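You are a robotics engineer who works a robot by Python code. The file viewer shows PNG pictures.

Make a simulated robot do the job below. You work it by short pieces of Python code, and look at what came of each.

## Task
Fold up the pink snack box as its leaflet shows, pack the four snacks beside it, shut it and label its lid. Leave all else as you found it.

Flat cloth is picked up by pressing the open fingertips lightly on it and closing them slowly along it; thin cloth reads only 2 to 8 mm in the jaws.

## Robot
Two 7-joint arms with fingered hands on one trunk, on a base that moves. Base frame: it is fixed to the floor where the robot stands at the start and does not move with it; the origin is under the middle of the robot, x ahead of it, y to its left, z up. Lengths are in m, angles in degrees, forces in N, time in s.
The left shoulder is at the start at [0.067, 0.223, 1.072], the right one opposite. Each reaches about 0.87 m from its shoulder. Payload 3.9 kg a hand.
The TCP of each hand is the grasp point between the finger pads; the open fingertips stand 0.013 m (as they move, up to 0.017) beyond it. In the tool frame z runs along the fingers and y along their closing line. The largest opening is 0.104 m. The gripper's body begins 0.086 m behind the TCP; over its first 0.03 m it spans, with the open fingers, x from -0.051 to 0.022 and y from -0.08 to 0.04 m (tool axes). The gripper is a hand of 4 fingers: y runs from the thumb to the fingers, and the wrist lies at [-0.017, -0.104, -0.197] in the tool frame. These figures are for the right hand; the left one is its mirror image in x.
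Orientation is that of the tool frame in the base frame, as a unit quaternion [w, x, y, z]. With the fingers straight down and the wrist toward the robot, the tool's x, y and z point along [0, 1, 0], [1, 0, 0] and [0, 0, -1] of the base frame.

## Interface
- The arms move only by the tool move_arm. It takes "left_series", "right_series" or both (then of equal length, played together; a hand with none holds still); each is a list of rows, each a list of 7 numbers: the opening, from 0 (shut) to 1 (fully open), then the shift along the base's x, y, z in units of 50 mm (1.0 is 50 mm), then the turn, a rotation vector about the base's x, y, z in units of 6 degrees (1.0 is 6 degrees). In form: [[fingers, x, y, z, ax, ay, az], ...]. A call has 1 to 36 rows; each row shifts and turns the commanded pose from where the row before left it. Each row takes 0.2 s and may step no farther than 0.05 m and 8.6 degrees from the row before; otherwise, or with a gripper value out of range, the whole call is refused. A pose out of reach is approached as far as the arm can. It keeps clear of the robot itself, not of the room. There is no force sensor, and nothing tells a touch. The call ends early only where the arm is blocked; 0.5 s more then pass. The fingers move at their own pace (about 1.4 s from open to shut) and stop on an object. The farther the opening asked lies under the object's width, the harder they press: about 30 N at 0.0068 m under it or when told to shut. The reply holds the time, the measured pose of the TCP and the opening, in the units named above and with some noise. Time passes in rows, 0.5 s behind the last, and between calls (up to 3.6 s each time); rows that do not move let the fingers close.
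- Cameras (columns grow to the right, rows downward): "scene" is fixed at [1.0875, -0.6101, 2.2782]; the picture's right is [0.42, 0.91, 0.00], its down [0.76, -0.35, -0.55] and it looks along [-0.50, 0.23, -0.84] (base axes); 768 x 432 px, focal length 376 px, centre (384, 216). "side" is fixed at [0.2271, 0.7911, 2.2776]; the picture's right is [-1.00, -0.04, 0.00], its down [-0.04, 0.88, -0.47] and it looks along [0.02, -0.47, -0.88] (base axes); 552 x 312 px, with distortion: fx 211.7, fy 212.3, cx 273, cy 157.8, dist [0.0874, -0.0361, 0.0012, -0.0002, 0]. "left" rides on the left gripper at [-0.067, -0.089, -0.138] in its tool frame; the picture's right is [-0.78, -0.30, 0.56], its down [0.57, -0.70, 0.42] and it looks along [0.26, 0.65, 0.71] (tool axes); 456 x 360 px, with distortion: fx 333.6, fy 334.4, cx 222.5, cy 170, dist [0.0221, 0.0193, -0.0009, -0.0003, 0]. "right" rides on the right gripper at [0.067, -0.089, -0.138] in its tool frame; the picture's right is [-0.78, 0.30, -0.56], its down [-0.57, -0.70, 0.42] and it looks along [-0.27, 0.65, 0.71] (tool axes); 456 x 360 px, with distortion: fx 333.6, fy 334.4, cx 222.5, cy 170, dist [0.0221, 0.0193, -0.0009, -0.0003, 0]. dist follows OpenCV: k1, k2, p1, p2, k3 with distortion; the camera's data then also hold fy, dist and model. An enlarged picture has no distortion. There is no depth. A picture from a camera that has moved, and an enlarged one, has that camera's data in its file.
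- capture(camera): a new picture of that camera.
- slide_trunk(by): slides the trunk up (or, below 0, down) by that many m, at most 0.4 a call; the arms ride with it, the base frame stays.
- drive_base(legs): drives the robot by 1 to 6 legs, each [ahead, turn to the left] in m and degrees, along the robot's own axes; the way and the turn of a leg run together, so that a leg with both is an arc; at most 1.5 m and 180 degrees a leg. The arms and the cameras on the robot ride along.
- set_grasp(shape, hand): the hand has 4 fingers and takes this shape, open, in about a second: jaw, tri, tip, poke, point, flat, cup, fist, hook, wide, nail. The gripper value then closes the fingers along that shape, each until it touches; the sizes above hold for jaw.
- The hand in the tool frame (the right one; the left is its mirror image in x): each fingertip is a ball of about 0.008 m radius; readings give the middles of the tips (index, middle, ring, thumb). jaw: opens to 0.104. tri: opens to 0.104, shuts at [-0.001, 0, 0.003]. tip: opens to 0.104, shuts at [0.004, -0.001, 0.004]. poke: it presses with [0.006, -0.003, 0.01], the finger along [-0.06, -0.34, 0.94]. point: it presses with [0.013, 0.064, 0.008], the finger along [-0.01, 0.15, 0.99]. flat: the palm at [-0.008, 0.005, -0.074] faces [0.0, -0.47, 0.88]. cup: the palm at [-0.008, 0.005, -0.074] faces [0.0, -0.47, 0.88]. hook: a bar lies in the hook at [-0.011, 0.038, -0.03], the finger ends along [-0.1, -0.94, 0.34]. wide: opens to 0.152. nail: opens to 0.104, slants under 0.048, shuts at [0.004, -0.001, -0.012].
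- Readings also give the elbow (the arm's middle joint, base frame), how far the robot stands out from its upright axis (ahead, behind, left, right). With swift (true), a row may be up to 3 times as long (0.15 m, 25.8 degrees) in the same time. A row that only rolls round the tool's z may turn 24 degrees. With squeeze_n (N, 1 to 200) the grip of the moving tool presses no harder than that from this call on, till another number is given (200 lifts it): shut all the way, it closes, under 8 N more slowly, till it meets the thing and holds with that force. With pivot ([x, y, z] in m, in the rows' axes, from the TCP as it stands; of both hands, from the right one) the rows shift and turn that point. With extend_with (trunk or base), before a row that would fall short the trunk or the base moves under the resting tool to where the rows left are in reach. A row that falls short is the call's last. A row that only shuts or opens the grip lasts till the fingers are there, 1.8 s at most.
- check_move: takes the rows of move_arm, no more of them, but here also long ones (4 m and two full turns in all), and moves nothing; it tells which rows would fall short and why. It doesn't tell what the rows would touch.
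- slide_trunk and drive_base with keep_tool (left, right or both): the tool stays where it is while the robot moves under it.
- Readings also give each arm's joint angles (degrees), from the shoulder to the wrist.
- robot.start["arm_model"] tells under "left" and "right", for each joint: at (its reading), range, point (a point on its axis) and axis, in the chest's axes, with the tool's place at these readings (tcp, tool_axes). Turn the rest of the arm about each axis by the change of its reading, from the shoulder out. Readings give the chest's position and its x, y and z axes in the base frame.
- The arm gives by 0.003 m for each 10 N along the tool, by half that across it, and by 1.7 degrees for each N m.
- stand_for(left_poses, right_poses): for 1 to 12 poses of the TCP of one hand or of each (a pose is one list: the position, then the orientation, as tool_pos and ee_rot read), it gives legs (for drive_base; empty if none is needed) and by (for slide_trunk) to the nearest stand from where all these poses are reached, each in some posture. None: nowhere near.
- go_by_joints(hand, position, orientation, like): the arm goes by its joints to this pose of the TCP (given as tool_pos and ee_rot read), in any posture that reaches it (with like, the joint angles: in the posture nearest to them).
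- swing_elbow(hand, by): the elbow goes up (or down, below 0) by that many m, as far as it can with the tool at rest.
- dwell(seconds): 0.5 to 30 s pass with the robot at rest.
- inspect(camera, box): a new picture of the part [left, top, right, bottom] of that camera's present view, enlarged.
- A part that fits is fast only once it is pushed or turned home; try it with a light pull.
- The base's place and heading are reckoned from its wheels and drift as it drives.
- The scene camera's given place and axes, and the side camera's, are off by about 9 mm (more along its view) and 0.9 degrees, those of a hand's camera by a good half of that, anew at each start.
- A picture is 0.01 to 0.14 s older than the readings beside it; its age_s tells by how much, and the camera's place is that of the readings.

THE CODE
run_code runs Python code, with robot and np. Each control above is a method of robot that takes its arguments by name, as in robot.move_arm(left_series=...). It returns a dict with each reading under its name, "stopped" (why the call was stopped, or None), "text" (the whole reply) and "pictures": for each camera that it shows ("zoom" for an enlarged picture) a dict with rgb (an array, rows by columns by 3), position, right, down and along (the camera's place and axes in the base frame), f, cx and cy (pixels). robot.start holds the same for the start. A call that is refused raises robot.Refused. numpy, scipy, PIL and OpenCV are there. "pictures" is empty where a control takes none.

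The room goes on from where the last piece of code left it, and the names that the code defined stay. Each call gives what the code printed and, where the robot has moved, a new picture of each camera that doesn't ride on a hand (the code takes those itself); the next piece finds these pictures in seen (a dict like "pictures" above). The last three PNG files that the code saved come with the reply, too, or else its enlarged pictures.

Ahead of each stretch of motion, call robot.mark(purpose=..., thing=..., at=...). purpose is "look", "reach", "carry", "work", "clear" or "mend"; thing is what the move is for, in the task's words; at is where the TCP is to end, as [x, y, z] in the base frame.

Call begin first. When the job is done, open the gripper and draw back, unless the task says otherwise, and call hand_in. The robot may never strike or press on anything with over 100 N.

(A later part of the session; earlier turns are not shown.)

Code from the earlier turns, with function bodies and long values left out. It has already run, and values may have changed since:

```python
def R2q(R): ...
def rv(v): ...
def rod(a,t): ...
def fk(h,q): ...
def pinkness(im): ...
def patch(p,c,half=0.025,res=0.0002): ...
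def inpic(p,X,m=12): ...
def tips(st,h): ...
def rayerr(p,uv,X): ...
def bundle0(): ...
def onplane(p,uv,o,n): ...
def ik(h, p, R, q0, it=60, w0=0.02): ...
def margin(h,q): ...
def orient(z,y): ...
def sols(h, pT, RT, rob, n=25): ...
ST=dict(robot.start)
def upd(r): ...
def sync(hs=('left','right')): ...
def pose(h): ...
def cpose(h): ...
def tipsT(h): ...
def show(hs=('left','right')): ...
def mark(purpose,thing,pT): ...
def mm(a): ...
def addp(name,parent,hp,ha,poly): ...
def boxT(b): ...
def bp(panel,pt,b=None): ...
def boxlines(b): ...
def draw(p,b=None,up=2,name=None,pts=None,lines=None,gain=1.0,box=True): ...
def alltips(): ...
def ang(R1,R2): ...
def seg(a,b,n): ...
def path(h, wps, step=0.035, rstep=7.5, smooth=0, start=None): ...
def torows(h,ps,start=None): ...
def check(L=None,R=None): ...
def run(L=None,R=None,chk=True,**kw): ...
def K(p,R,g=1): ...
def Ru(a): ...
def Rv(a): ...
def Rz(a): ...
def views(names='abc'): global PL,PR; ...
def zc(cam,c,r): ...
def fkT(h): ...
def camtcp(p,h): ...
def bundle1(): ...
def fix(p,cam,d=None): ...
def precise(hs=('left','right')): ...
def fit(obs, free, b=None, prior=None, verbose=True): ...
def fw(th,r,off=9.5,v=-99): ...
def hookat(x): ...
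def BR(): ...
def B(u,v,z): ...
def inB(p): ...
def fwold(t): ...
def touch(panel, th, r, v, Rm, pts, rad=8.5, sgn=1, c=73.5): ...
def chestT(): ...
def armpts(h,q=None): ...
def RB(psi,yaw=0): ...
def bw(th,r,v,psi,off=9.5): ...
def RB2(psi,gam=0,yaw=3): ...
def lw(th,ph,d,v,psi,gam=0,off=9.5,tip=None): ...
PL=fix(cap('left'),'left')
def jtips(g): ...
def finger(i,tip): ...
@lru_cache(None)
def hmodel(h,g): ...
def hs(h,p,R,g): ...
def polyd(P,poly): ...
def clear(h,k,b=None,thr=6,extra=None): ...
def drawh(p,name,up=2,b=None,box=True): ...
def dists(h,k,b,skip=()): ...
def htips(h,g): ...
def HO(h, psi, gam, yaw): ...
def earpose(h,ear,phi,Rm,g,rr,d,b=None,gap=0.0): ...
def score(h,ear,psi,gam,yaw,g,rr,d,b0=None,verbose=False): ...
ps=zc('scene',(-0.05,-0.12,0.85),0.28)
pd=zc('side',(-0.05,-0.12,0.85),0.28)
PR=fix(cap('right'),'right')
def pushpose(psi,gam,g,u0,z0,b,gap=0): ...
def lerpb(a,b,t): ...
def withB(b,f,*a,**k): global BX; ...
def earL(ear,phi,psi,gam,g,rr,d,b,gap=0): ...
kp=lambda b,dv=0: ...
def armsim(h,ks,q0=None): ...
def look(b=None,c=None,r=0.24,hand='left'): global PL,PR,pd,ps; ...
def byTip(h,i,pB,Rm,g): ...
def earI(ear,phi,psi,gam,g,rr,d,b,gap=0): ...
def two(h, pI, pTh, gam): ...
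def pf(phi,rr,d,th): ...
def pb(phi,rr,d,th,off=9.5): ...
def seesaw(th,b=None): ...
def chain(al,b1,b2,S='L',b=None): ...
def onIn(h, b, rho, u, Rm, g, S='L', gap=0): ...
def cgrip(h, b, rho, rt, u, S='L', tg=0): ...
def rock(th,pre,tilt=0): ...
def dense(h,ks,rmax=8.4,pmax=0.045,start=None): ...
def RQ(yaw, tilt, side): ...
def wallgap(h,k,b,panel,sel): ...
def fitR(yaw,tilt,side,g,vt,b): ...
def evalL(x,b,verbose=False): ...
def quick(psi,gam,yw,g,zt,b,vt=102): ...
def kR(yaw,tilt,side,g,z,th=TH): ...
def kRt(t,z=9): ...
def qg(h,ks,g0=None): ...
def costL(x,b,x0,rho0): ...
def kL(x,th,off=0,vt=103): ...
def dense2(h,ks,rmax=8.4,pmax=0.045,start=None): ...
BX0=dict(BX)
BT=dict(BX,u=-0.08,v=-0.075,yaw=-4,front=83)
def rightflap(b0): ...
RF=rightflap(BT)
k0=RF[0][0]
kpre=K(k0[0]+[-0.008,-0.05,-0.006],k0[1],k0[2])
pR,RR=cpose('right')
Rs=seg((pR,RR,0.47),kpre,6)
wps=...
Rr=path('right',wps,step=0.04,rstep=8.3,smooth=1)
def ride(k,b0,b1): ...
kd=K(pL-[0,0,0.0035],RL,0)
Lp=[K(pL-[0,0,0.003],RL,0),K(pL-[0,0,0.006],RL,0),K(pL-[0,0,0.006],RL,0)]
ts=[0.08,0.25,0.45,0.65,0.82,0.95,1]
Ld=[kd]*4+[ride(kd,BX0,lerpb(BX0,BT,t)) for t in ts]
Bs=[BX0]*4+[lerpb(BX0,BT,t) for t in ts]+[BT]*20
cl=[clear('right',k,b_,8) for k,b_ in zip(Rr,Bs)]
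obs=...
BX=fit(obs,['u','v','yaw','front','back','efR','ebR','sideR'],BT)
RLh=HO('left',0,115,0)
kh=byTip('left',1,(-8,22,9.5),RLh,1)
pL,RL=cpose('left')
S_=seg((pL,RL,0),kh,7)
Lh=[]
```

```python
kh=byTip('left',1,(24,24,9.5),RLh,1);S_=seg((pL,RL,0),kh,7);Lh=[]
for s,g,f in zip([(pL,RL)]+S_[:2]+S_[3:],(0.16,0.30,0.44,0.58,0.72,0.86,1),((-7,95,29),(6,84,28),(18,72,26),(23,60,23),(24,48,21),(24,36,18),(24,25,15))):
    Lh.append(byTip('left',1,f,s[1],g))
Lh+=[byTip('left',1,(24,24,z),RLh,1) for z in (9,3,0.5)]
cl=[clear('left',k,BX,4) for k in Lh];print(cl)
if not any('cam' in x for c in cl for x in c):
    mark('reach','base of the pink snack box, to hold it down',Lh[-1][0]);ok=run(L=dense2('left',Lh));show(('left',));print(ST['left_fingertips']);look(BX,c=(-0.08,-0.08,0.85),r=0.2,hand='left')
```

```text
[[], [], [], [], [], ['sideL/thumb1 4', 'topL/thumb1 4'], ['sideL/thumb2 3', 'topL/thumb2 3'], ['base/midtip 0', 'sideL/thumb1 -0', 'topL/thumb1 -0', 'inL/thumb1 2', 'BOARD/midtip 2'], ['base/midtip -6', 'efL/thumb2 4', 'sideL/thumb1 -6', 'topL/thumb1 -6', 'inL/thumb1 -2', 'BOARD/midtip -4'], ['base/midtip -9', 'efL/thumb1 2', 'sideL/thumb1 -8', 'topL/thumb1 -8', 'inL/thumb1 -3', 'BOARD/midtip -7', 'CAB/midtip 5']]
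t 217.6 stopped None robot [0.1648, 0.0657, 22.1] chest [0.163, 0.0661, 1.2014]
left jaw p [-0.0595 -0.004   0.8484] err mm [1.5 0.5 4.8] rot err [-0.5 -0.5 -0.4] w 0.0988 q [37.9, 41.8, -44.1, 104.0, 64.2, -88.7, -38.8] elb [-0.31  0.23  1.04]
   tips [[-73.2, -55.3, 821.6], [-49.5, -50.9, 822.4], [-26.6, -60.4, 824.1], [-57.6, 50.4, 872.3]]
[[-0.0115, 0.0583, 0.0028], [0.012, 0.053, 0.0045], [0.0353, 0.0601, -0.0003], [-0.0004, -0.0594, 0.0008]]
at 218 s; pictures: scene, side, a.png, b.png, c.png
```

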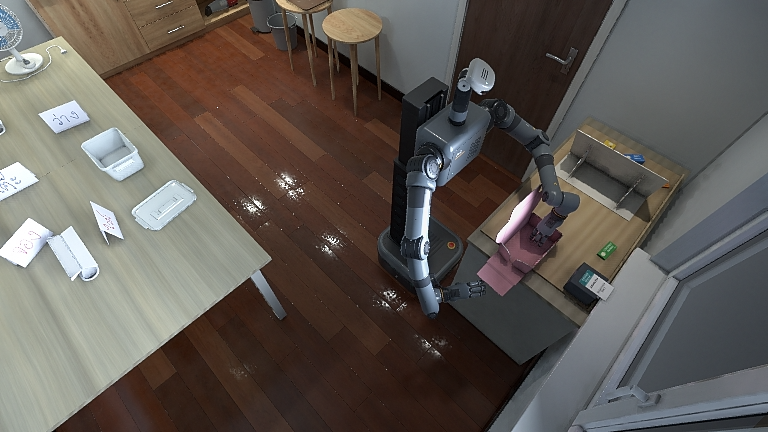

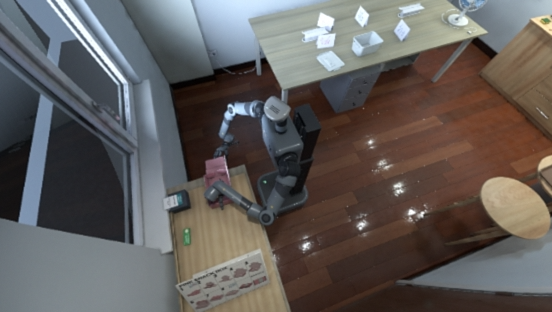

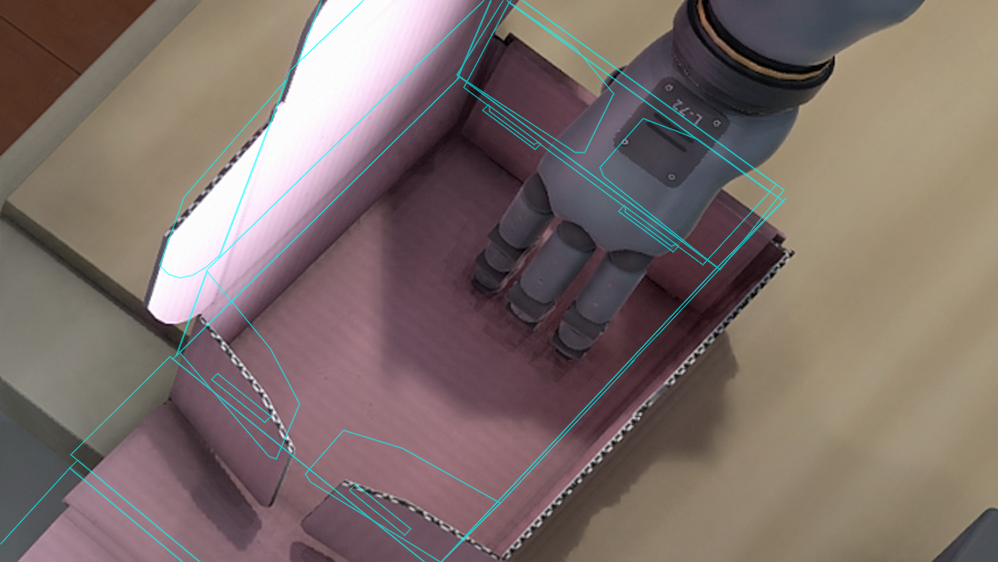

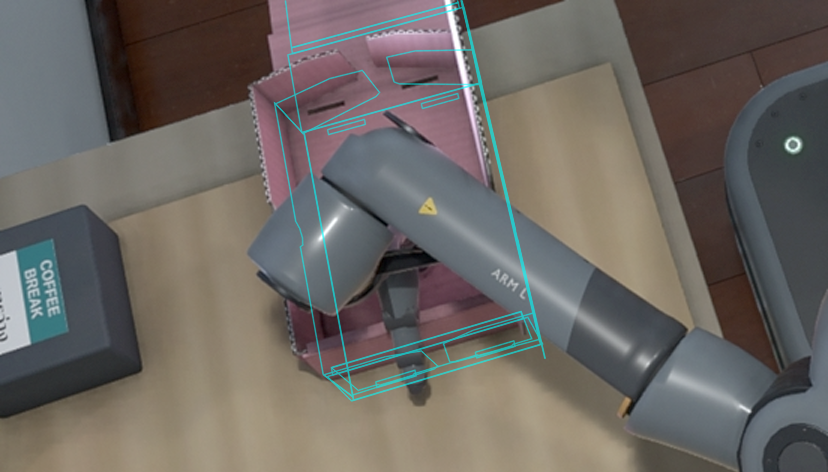

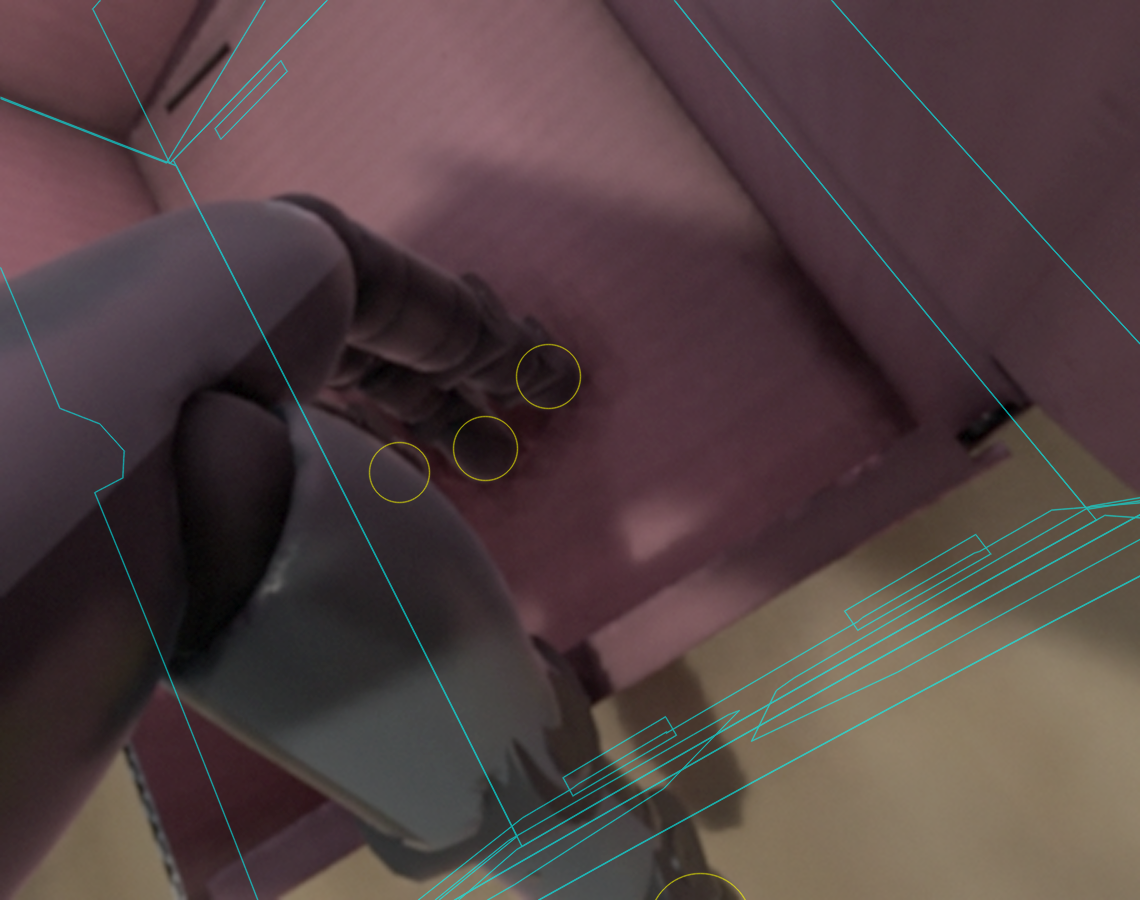

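```python
obs=[(ps,'sideR',(-75.2,-189.3),(63,499),1.3),(ps,'front',(146.5,-113),(505,558),1.3),(ps,'back',(-146.7,-113),(201,316),1.3),(ps,'efR',(129,-182),(345,483),1.3),(ps,'ebR',(-129,-182),(293,453),1.3),(ps,'front',(146.5,113),(791,253),1.3),(ps,'sideL',(75.2,189.3),(784,238),1.3),(ps,'sideL',(-75.2,189.3),(511,33),1.3),(pd,'base',(39,-109,0.8),(327,106),1.5),(pd,'base',(-39,-109,0.8),(420,81),1.5),(PL,'base',(39,-109,0.8),(199,78),2.5),(PL,'sideL',(-75.2,189.3),(1008,453),2.5)]
BX=fit(obs,['u','v','yaw','front','back','efR','ebR'],dict(BX,u=-0.062,v=-0.1))
print(np.round(inB(tipsT('left'))));look(BX,c=(-0.07,-0.13,0.85),r=0.24,hand='right')
RF=rightflap(dict(BX,sideR=0))
print([clear('right',k,b_,8,extra=K(*pose('left'),1)) for k,b_ in RF]);print(clear('right',K(*pose('right'),.55),BX,15))
check(None,dense2('right',[k for k,_ in RF]))
```

```text
{'u': np.float64(-64.6), 'v': np.float64(-102.6), 'yaw': np.float64(-2.9), 'front': np.float64(83.0), 'back': np.float64(85.3), 'efR': np.float64(77.0), 'ebR': np.float64(74.3)} res mm [0.4 0.9 0.9 0.4 0.2 1.1 0.2 1.1 1.  1.1 0.5 1.7]
[[-11.  47.   8.]
 [ 12.  52.   9.]
 [ 36.  44.  11.]
 [ -1. 153.  59.]]
[['inR/idx0 1'], ['inR/idx1 0'], ['inR/idx1 1'], ['inR/idx2 0'], ['inR/idxtip 0'], ['inR/idxtip 0'], ['inR/idxtip 1'], ['inR/idxtip 1'], ['inR/midtip 1'], ['inR/midtip 1']]
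['inR/idx1 10']
every row is in reach
at 218 s; pictures: scene, side, a.png, b.png, c.png
```

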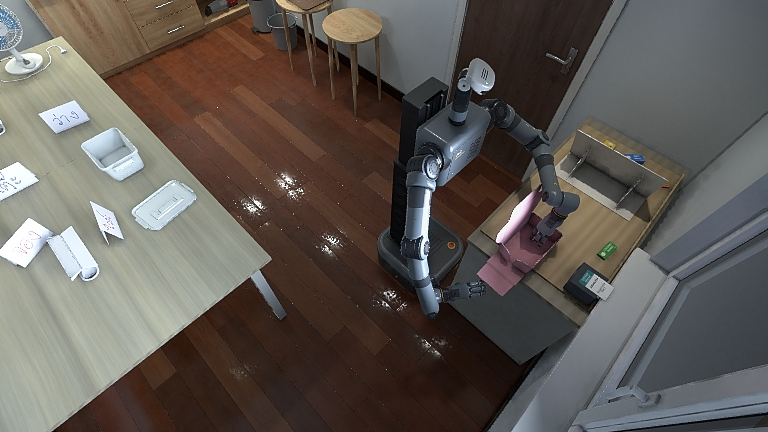

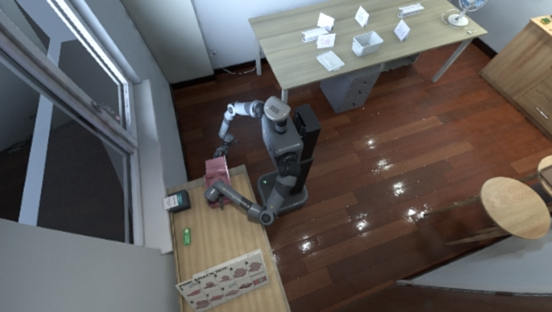

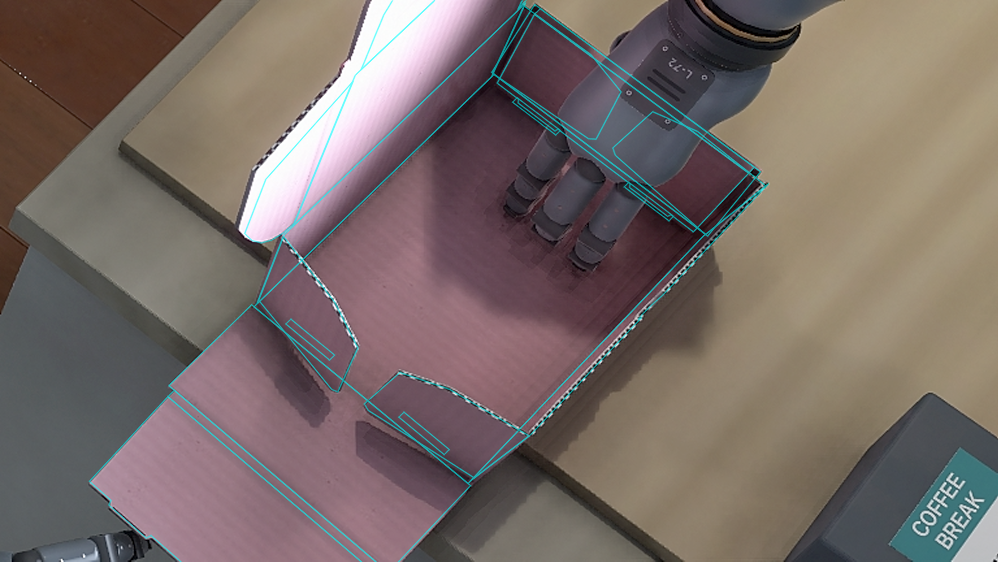

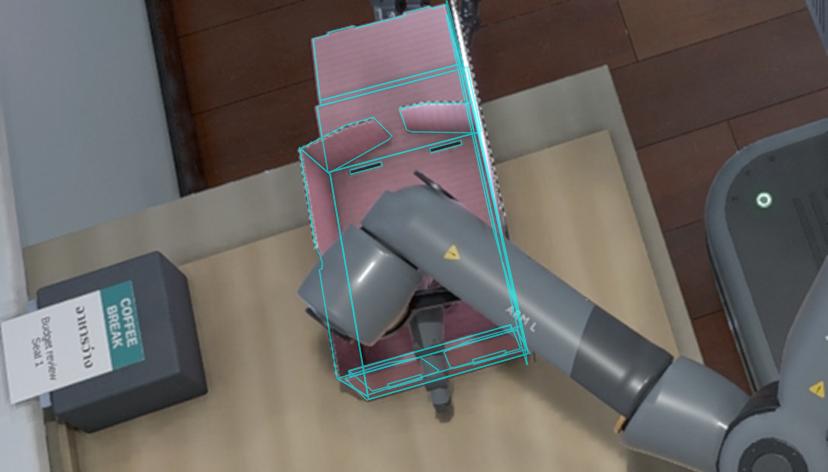

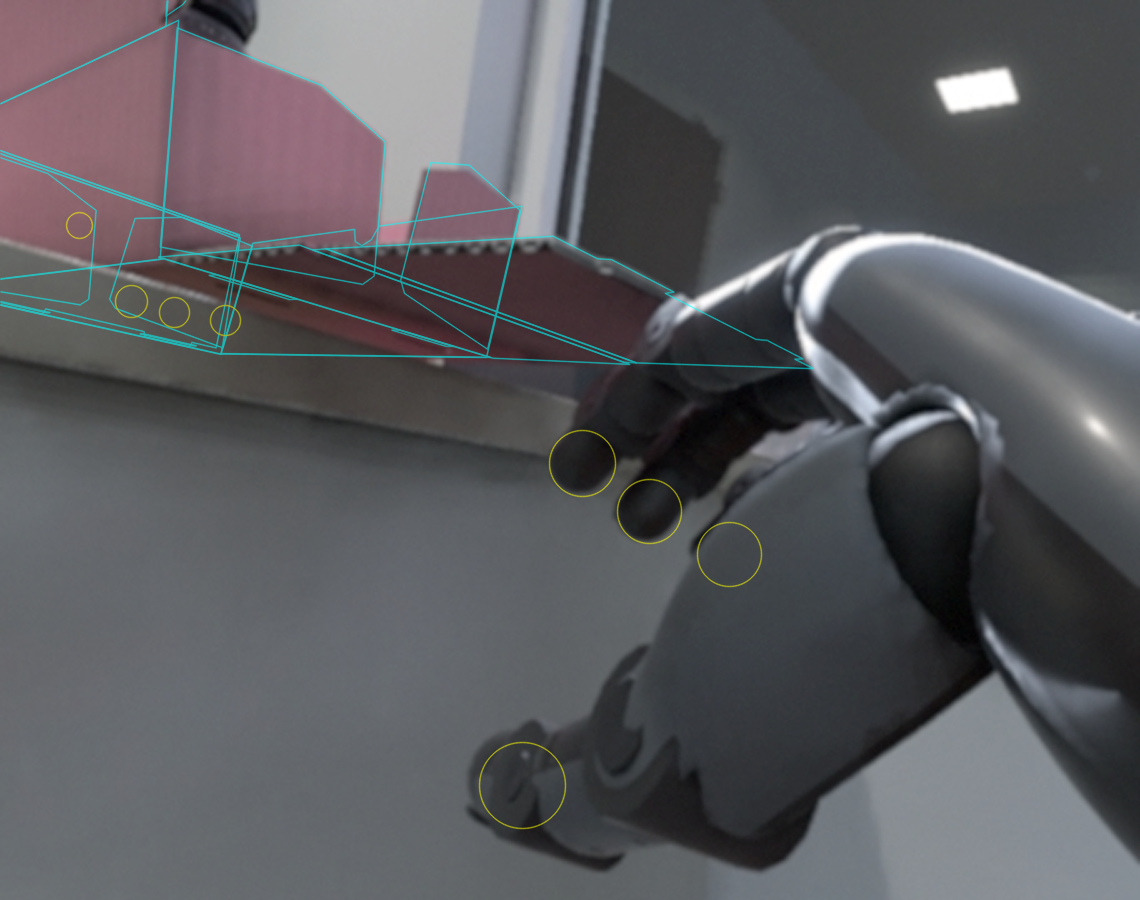

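```python
import inspect as _ins
show();look(hand='right')
```

```text
t 217.6 stopped None robot [0.1648, 0.0657, 22.1] chest [0.163, 0.0661, 1.2014]
left jaw p [-0.0595 -0.004   0.8484] err mm [1.5 0.5 4.8] rot err [-0.5 -0.5 -0.4] w 0.0988 q [37.9, 41.8, -44.1, 104.0, 64.2, -88.7, -38.8] elb [-0.31  0.23  1.04]
   tips [[-73.2, -55.3, 821.6], [-49.5, -50.9, 822.4], [-26.6, -60.4, 824.1], [-57.6, 50.4, 872.3]]
right jaw p [-0.1258 -0.3711  0.7367] err mm [-2.4 -0.8 -0.3] rot err [-0.2 -0.1  0. ] w 0.0569 q [40.7, 53.7, -108.8, 53.6, -120.3, -81.4, -133.8] elb [-0.34 -0.57  1.07]
   tips [[-110.3, -355.1, 767.0], [-95.2, -366.1, 757.9], [-79.5, -381.4, 750.1], [-146.8, -376.3, 706.6]]
at 218 s; pictures: a.png, b.png, c.png
```

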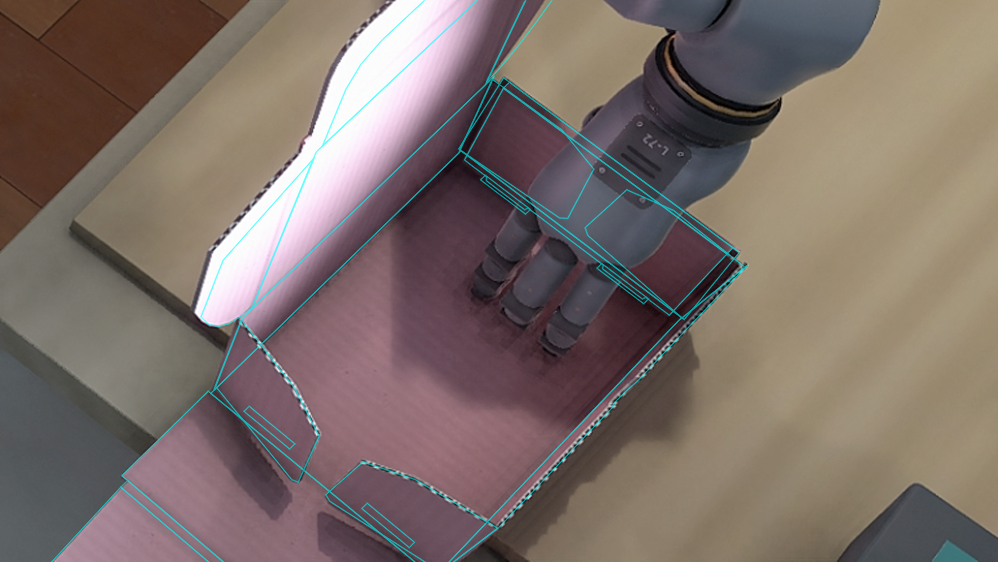

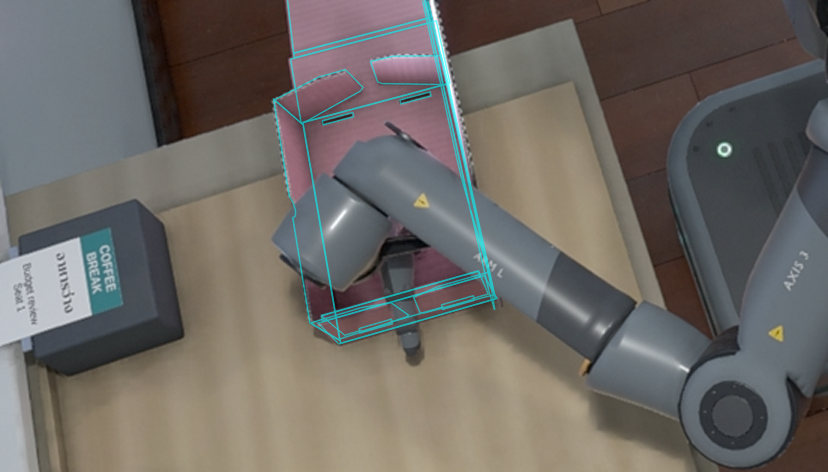

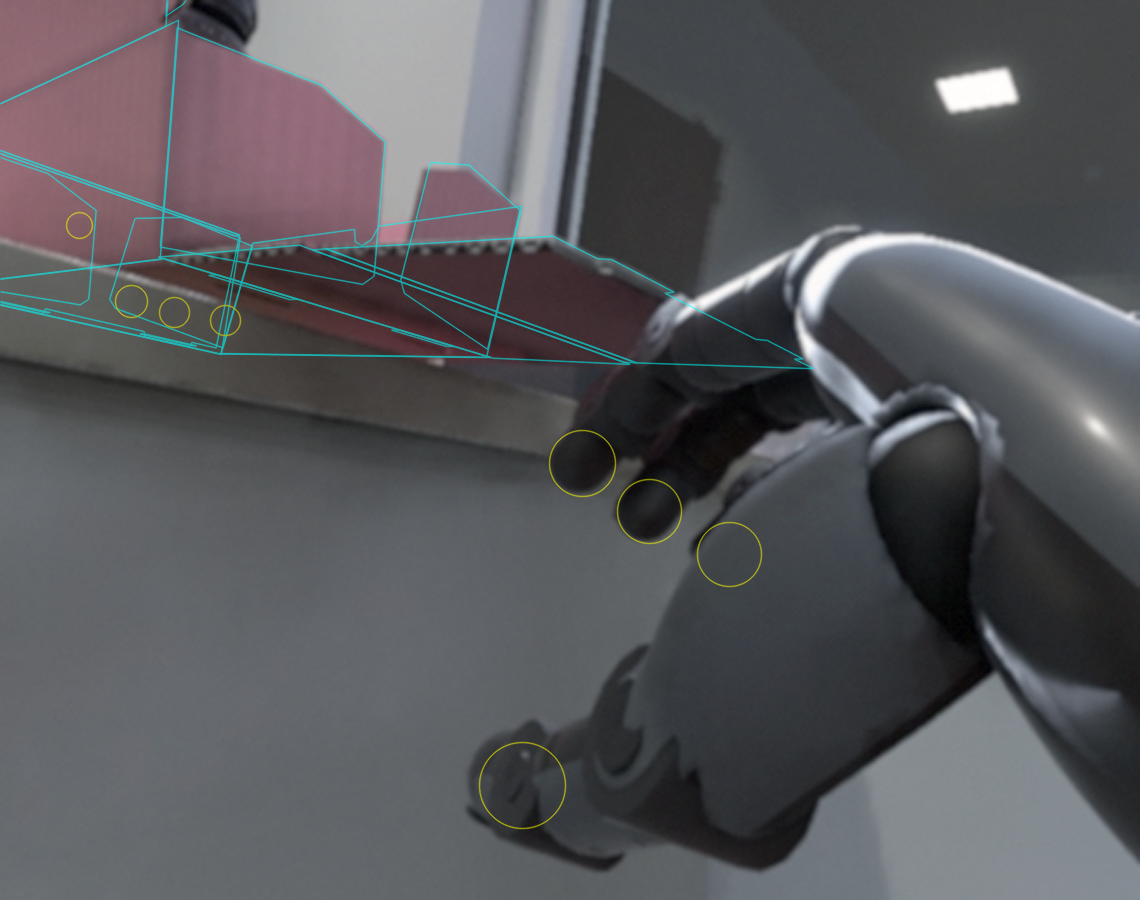

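```python
pL,RL=cpose('left')
Rr=dense2('right',[k for k,_ in RF]);Rr=qg('right',Rr)
Lr=[K(pL+[0,0,-0.004],RL,1)]*len(Rr)
print(len(Rr))
mark('work','right side wall of the pink snack box',RF[-1][0][0])
run(Lr,Rr);show()
BXp=dict(BX);bR=RF[-1][1]
look(bR,hand='right')
```

```text
10
t 220.1 stopped None robot [0.1648, 0.0657, 22.0] chest [0.1607, 0.0662, 1.2036]
left jaw p [-0.0589 -0.0042  0.8504] err mm [ 2.1  0.2 10.8] rot err [-1.4 -1.1 -0.2] w 0.1003 q [37.2, 42.1, -43.7, 104.1, 64.1, -87.7, -39.3] elb [-0.32  0.23  1.05]
   tips [[-72.4, -57.1, 825.6], [-50.1, -57.9, 824.3], [-25.6, -60.9, 827.2], [-57.3, 50.5, 873.5]]
right jaw p [-0.0662 -0.2121  0.9004] err mm [-3.6  0.7  0.8] rot err [ 0.4 -0.3  0.1] w 0.0878 q [70.7, 51.6, -109.6, 67.6, -139.5, -75.8, -138.7] elb [-0.25 -0.53  1.17]
   tips [[-76.9, -183.3, 944.1], [-54.5, -185.3, 943.2], [-31.3, -189.0, 945.6], [-66.9, -234.7, 853.6]]
at 220 s; pictures: scene, side, a.png, b.png, c.png
```

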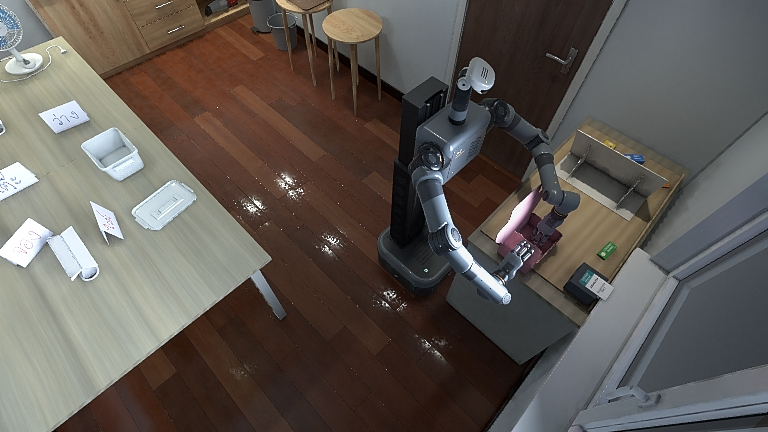

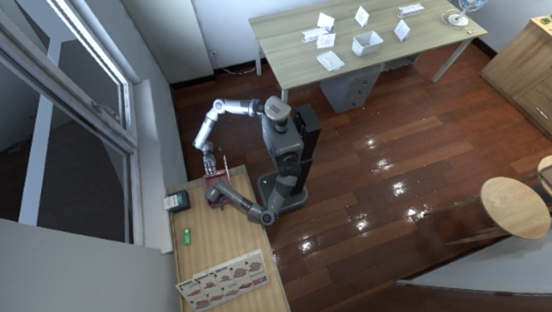

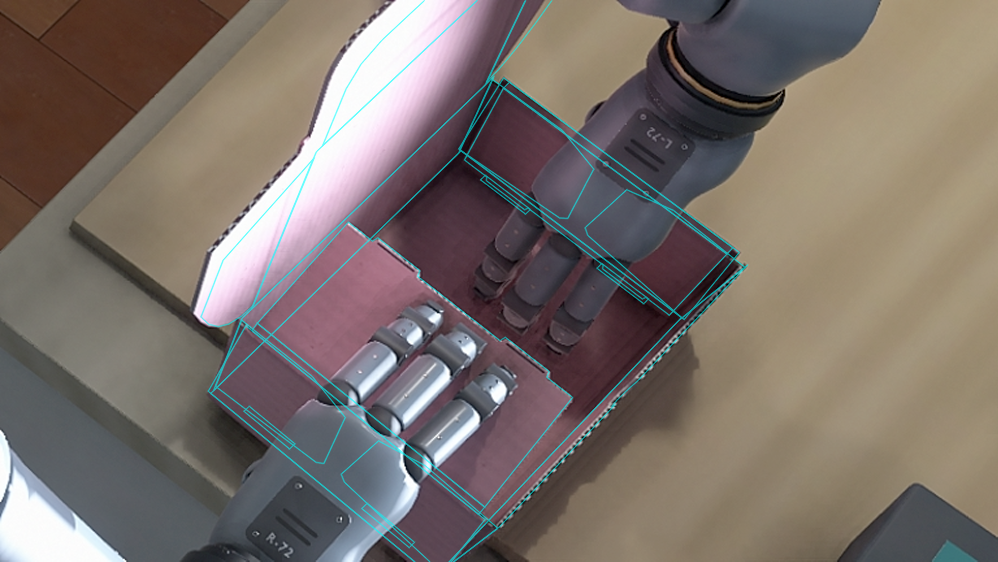

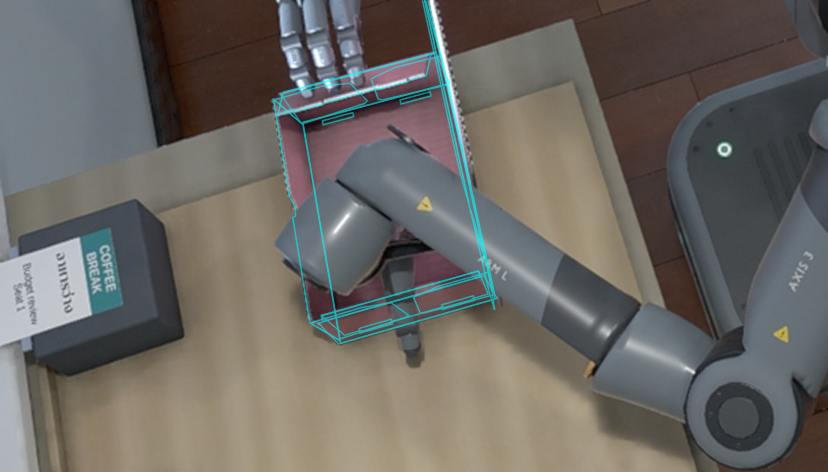

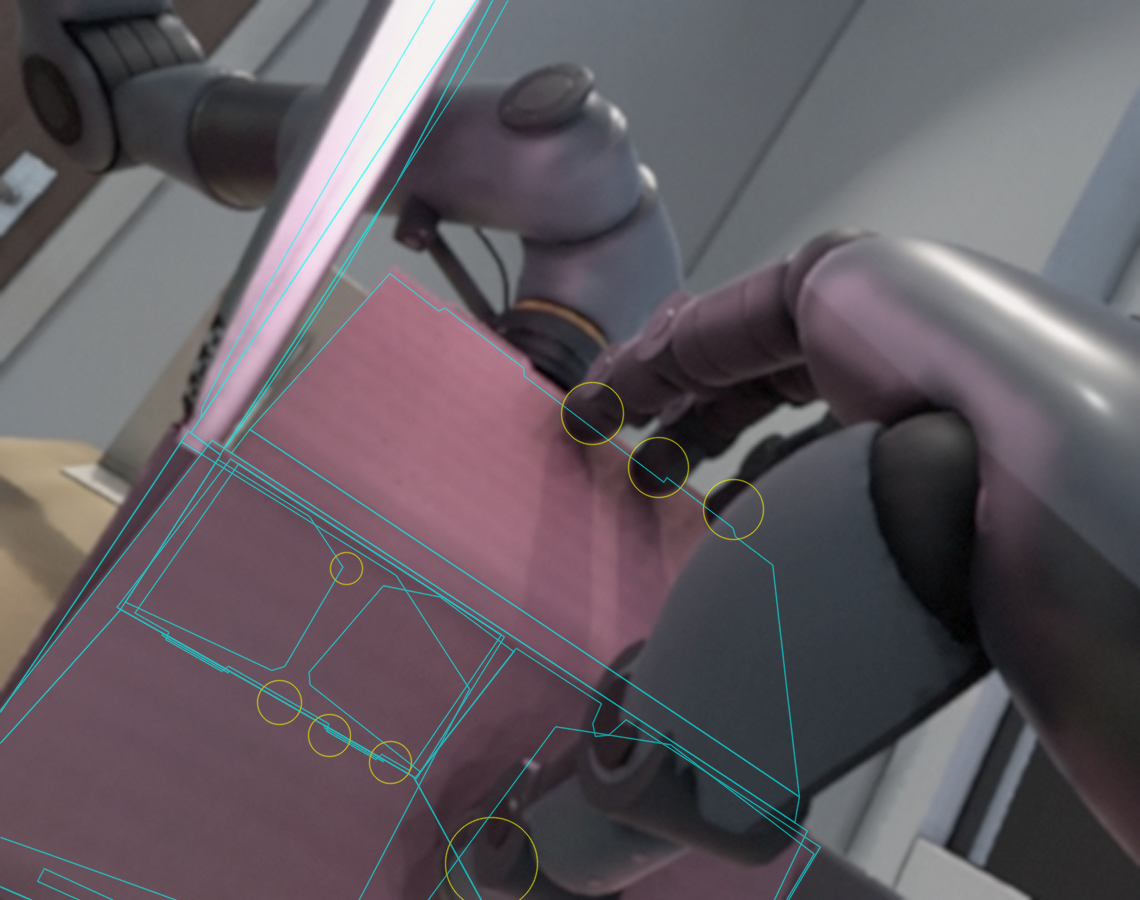

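```python
b0=dict(BX,efR=90,ebR=90)
SQ=[(31,25,56,30,5),(38,31,55,28,3),(45,37,54,27,1.5),(52,42,53,27,0.5),(58,47,52,27,0),(63,54,51,33,0),(68,61,50,36,0),(73,68,49,36,0),(78,76,48,34,0),(83,84,47,31,0),(87,92,47,29,0)]
RR=[]
print(inB(cpose('right')[0]),[np.round(inB(t),1) for t in tipsT('right')])
for b1,b2,rho,rt,tg in SQ:
    b_=chain(90,b1,b2,'R',b0);k,gam=cgrip('right',b_,rho,rt,8,'R',tg);RR.append((k,b_))
    print(b1,b2,np.round(inB(k[0]),1),round(gam,1),round(k[2],2),clear('right',k,b_,thr=3,extra=(*pose('left'),1)))
Rr=dense2('right',[k for k,_ in RR]);print(len(Rr));check(None,qg('right',Rr))
for q,e,P in armsim('right',Rr)[::3]: print(np.round(q),round(e,4),np.round(P[3],2),np.round(P[5],2))
print(np.round(armpts('left')[0],2))
```

```text
[   7.565  -109.8977   86.1111] [array([ -8.3, -81.2, 130.6]), array([ 14.2, -82.1, 129.7]), array([ 37.5, -84.6, 132.1]), array([   4.3, -132. ,   40.1])]
31 25 [   8.  -102.8   75.6] 32.7 0.86 ['inR/midtip -0']
38 31 [  8.  -98.   69.3] 38.0 0.82 ['inR/midtip 0']
45 37 [  8.  -94.7  63. ] 43.7 0.76 ['sideR/thumbtip 2', 'inR/midtip 0']
52 42 [  8.  -93.1  57.4] 49.4 0.69 ['sideR/thumbtip 1', 'inR/idxtip 0']
58 47 [  8.  -92.9  52.3] 54.7 0.62 ['sideR/thumbtip 0', 'inR/idxtip 0']
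63 54 [  8.  -93.8  50.2] 64.8 0.52 ['sideR/thumbtip 0', 'inR/idxtip 0']
68 61 [  8.  -95.7  47. ] 73.8 0.43 ['sideR/thumbtip 0', 'inR/idxtip 0']
73 68 [  8.  -98.5  42.9] 80.7 0.35 ['sideR/thumbtip 0', 'inR/idxtip -0']
78 76 [   8.  -102.5   38.3] 85.9 0.27 ['sideR/thumbtip 0', 'inR/idxtip 0']
83 84 [   8.  -107.2   34.3] 88.4 0.17 ['sideR/thumbtip 0', 'inR/idxtip 0']
87 92 [   8.  -111.7   31.6] 91.5 0.08 ['sideR/thumbtip 0', 'inR/idxtip 0']
13
every row is in reach
[  72.   51. -111.   68. -140.  -72. -138.] 0.0 [-0.25 -0.52  1.17] [-0.06 -0.43  0.91]
[  83.   51. -118.   77. -145.  -56. -134.] 0.0 [-0.24 -0.51  1.22] [-0.05 -0.4   0.95]
[  95.   49. -126.   83. -149.  -43. -126.] 0.0 [-0.23 -0.49  1.27] [-0.05 -0.38  1.  ]
[ 107.   40. -135.   87. -153.  -33. -115.] 0.0 [-0.23 -0.44  1.32] [-0.05 -0.34  1.03]
[ 113.   32. -142.   88. -155.  -29. -106.] 0.0 [-0.22 -0.39  1.33] [-0.05 -0.31  1.04]
[[-0.51  0.01  1.2 ]
 [-0.5   0.07  1.21]
 [-0.45  0.13  1.16]
 [-0.32  0.23  1.04]
 [-0.23  0.16  1.05]
 [-0.05  0.01  1.07]
 [-0.05  0.    1.02]]
at 220 s; pictures: scene, side
```

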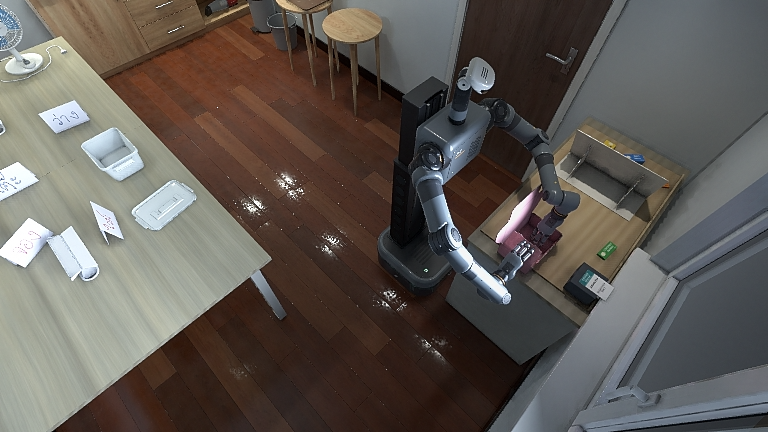

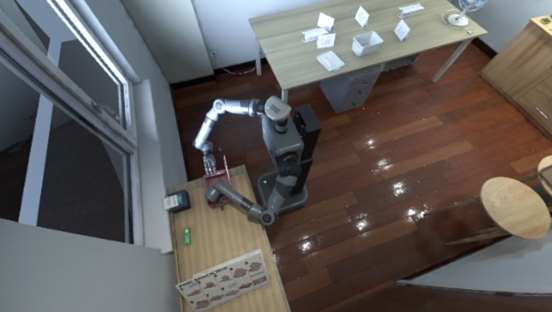

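```python
Rr=qg('right',dense2('right',[k for k,_ in RR[:6]]))
mark('work','right inner wall of the pink snack box',RR[-1][0][0])
run(None,Rr);show()
print([np.round(inB(t),1) for t in tipsT('right')]);k=RR[5][0];print([np.round(inB(k[0]+k[1]@t),1) for t in htips('right',k[2])])
look(RR[5][1],hand='right')
```

```text
t 222.0 stopped None robot [0.1648, 0.0657, 22.1] chest [0.1609, 0.0659, 1.2036]
left jaw p [-0.0576 -0.0041  0.8511] err mm [ 3.4  0.4 11.5] rot err [-1.5 -1.2 -0.1] w 0.1013 q [37.2, 42.1, -43.6, 104.2, 64.2, -87.5, -39.3] elb [-0.32  0.23  1.04]
   tips [[-71.1, -57.1, 826.4], [-48.1, -59.3, 822.9], [-24.2, -60.8, 828.1], [-56.2, 50.7, 874.1]]
right jaw p [-0.0634 -0.1961  0.8639] err mm [-2.1  0.6  0.2] rot err [ 0.3 -0.2 -0.2] w 0.0826 q [94.4, 49.8, -125.1, 84.5, -149.5, -41.7, -126.3] elb [-0.23 -0.49  1.27]
   tips [[-72.9, -150.7, 879.7], [-50.1, -151.5, 881.1], [-28.5, -158.3, 883.2], [-65.2, -233.5, 841.7]]
[array([ -5.9, -48.4,  66.2]), array([ 16.9, -48.1,  67.6]), array([ 38.8, -53.8,  69.7]), array([   5.9, -130.7,   28.2])]
[array([ -1.9, -61.3,  61.7]), array([ 19.2, -60.2,  61.3]), array([ 40.2, -62.3,  65.1]), array([   8.3, -124.8,   33. ])]
at 222 s; pictures: scene, side, a.png, b.png, c.png
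```

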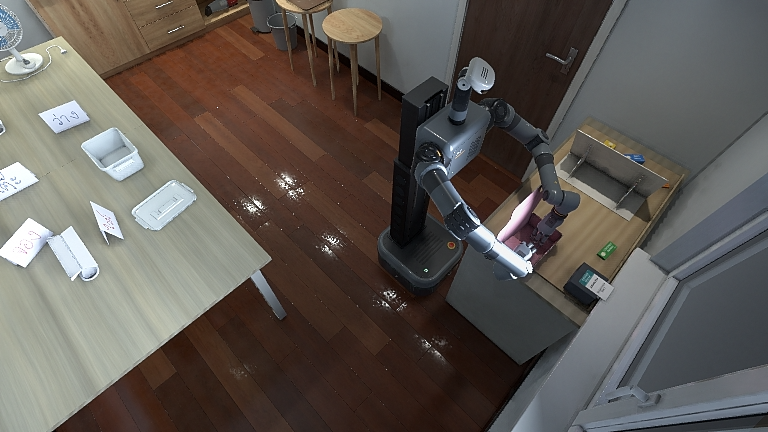

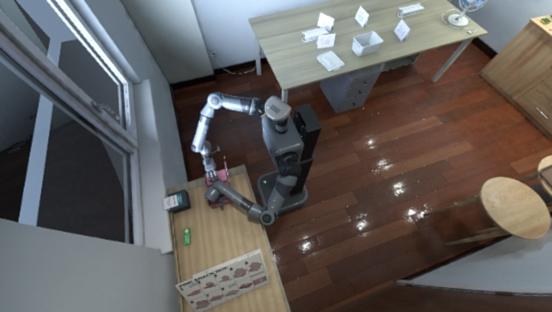

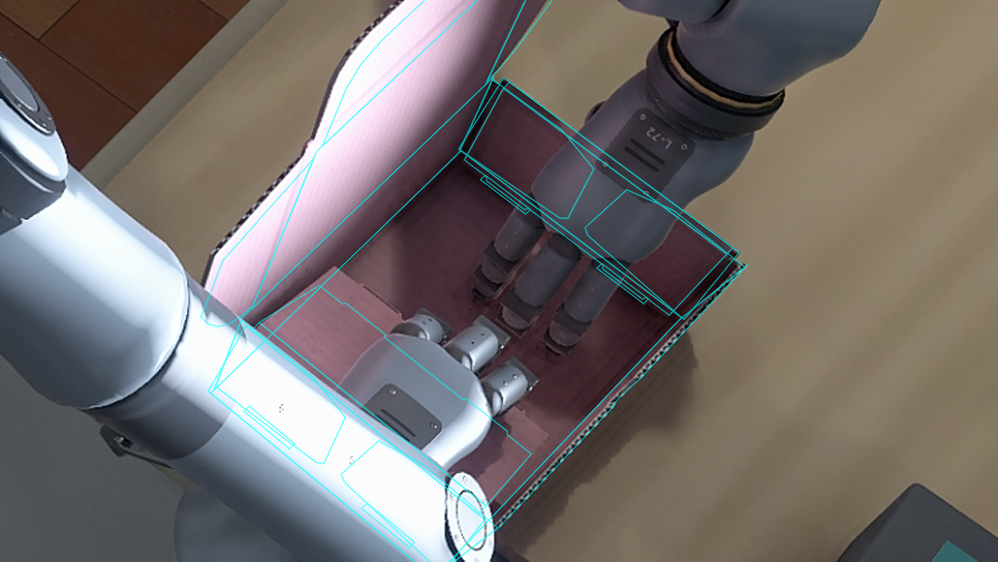

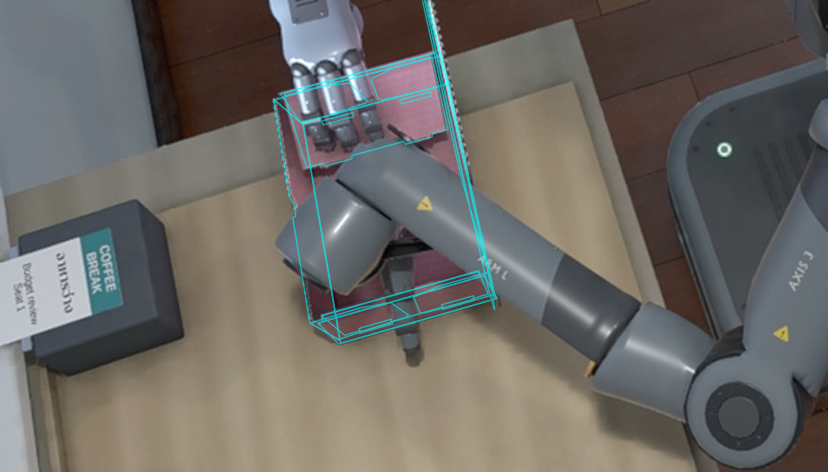

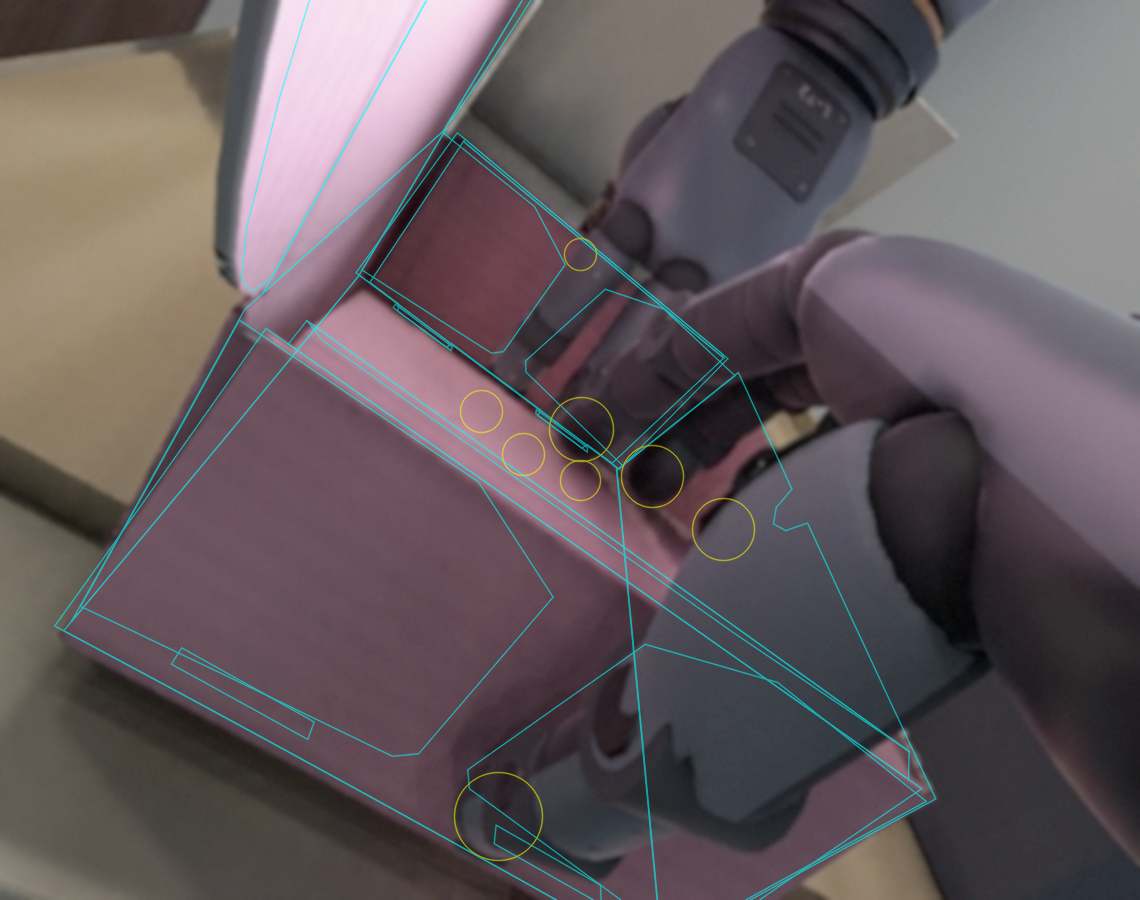

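```python
r=upd(robot.capture(camera='right'));show()
print([np.round(inB(t),1) for t in tipsT('right')])
look(RR[5][1],hand='right',c=B(0,-80,40),r=0.16)
```

```text
t 222.0 stopped None robot [0.1648, 0.0657, 22.1] chest [0.1609, 0.0659, 1.2036]
left jaw p [-0.0576 -0.0041  0.8511] err mm [ 3.4  0.4 11.5] rot err [-1.5 -1.2 -0.1] w 0.1013 q [37.2, 42.1, -43.6, 104.2, 64.2, -87.5, -39.3] elb [-0.32  0.23  1.04]
   tips [[-71.1, -57.1, 826.4], [-48.1, -59.3, 822.9], [-24.2, -60.8, 828.1], [-56.2, 50.7, 874.1]]
right jaw p [-0.0634 -0.1961  0.8639] err mm [-2.1  0.6  0.2] rot err [ 0.3 -0.2 -0.2] w 0.0826 q [94.4, 49.8, -125.1, 84.5, -149.5, -41.7, -126.3] elb [-0.23 -0.49  1.27]
   tips [[-72.9, -150.7, 879.7], [-50.1, -151.5, 881.1], [-28.5, -158.3, 883.2], [-65.2, -233.5, 841.7]]
[array([ -5.9, -48.4,  66.2]), array([ 16.9, -48.1,  67.6]), array([ 38.8, -53.8,  69.7]), array([   5.9, -130.7,   28.2])]
at 224 s; pictures: a.png, b.png, c.png
```

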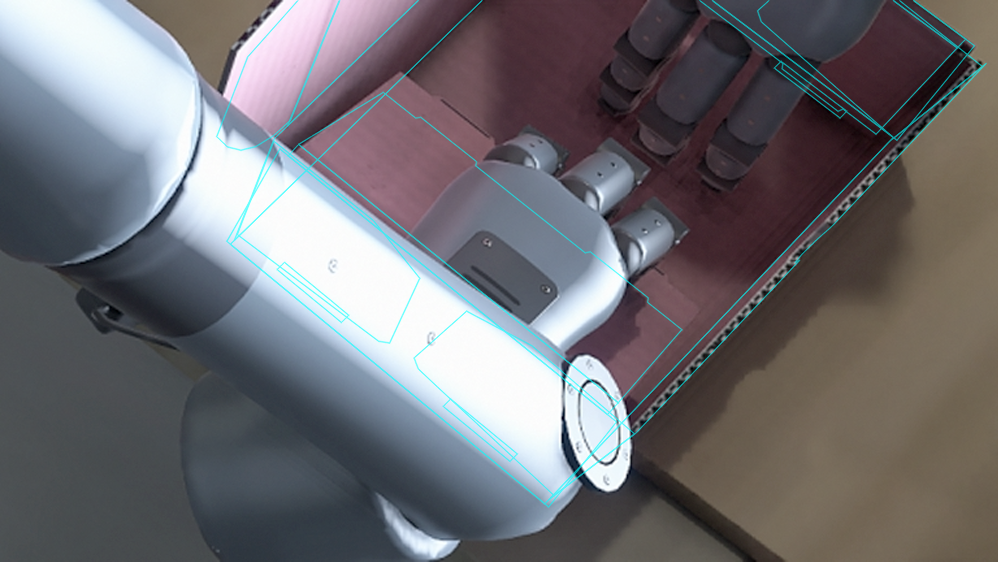

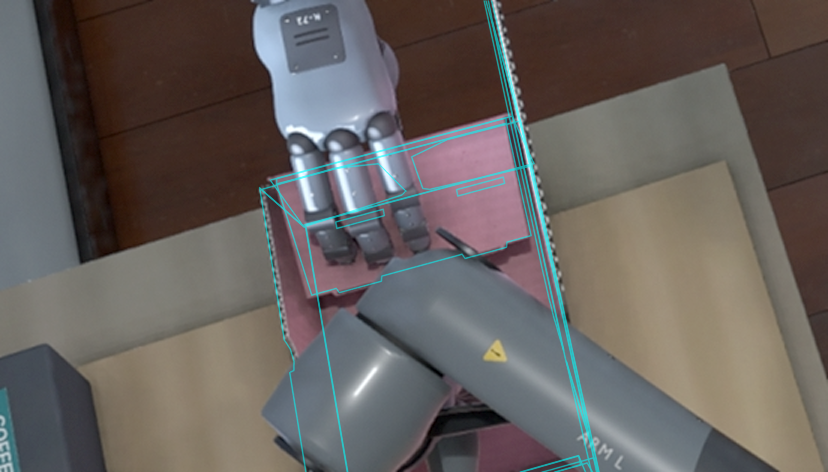

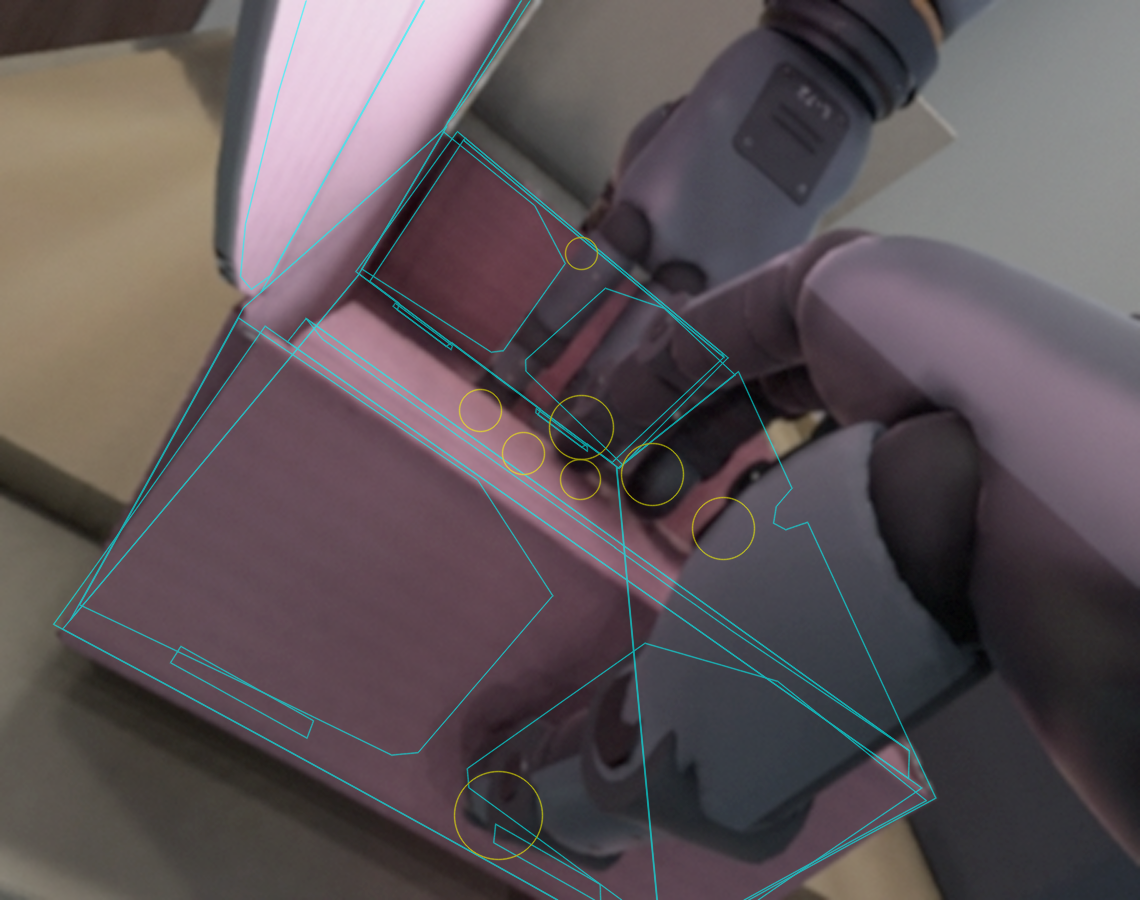

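```python
upd(robot.dwell(seconds=0.5));show(['right'])
print([np.round(inB(t),1) for t in tipsT('right')])
look(RR[5][1],hand='right',c=B(0,-80,40),r=0.16)
```

```text
t 224.7 stopped None robot [0.1648, 0.0657, 22.0] chest [0.1611, 0.066, 1.2036]
right jaw p [-0.0632 -0.1962  0.8634] err mm [-1.9  0.5 -0.3] rot err [ 0.2 -0.1 -0.3] w 0.06 q [94.4, 49.7, -125.1, 84.4, -149.5, -41.6, -126.4] elb [-0.23 -0.49  1.27]
   tips [[-70.8, -157.7, 877.1], [-50.6, -159.5, 877.2], [-28.3, -165.0, 878.7], [-64.9, -228.3, 845.3]]
[array([ -3.4, -55.3,  63.6]), array([ 16.8, -56.1,  63.7]), array([ 39.4, -60.5,  65.2]), array([   6. , -125.5,   31.8])]
at 225 s; pictures: scene, side, a.png, b.png, c.png
```

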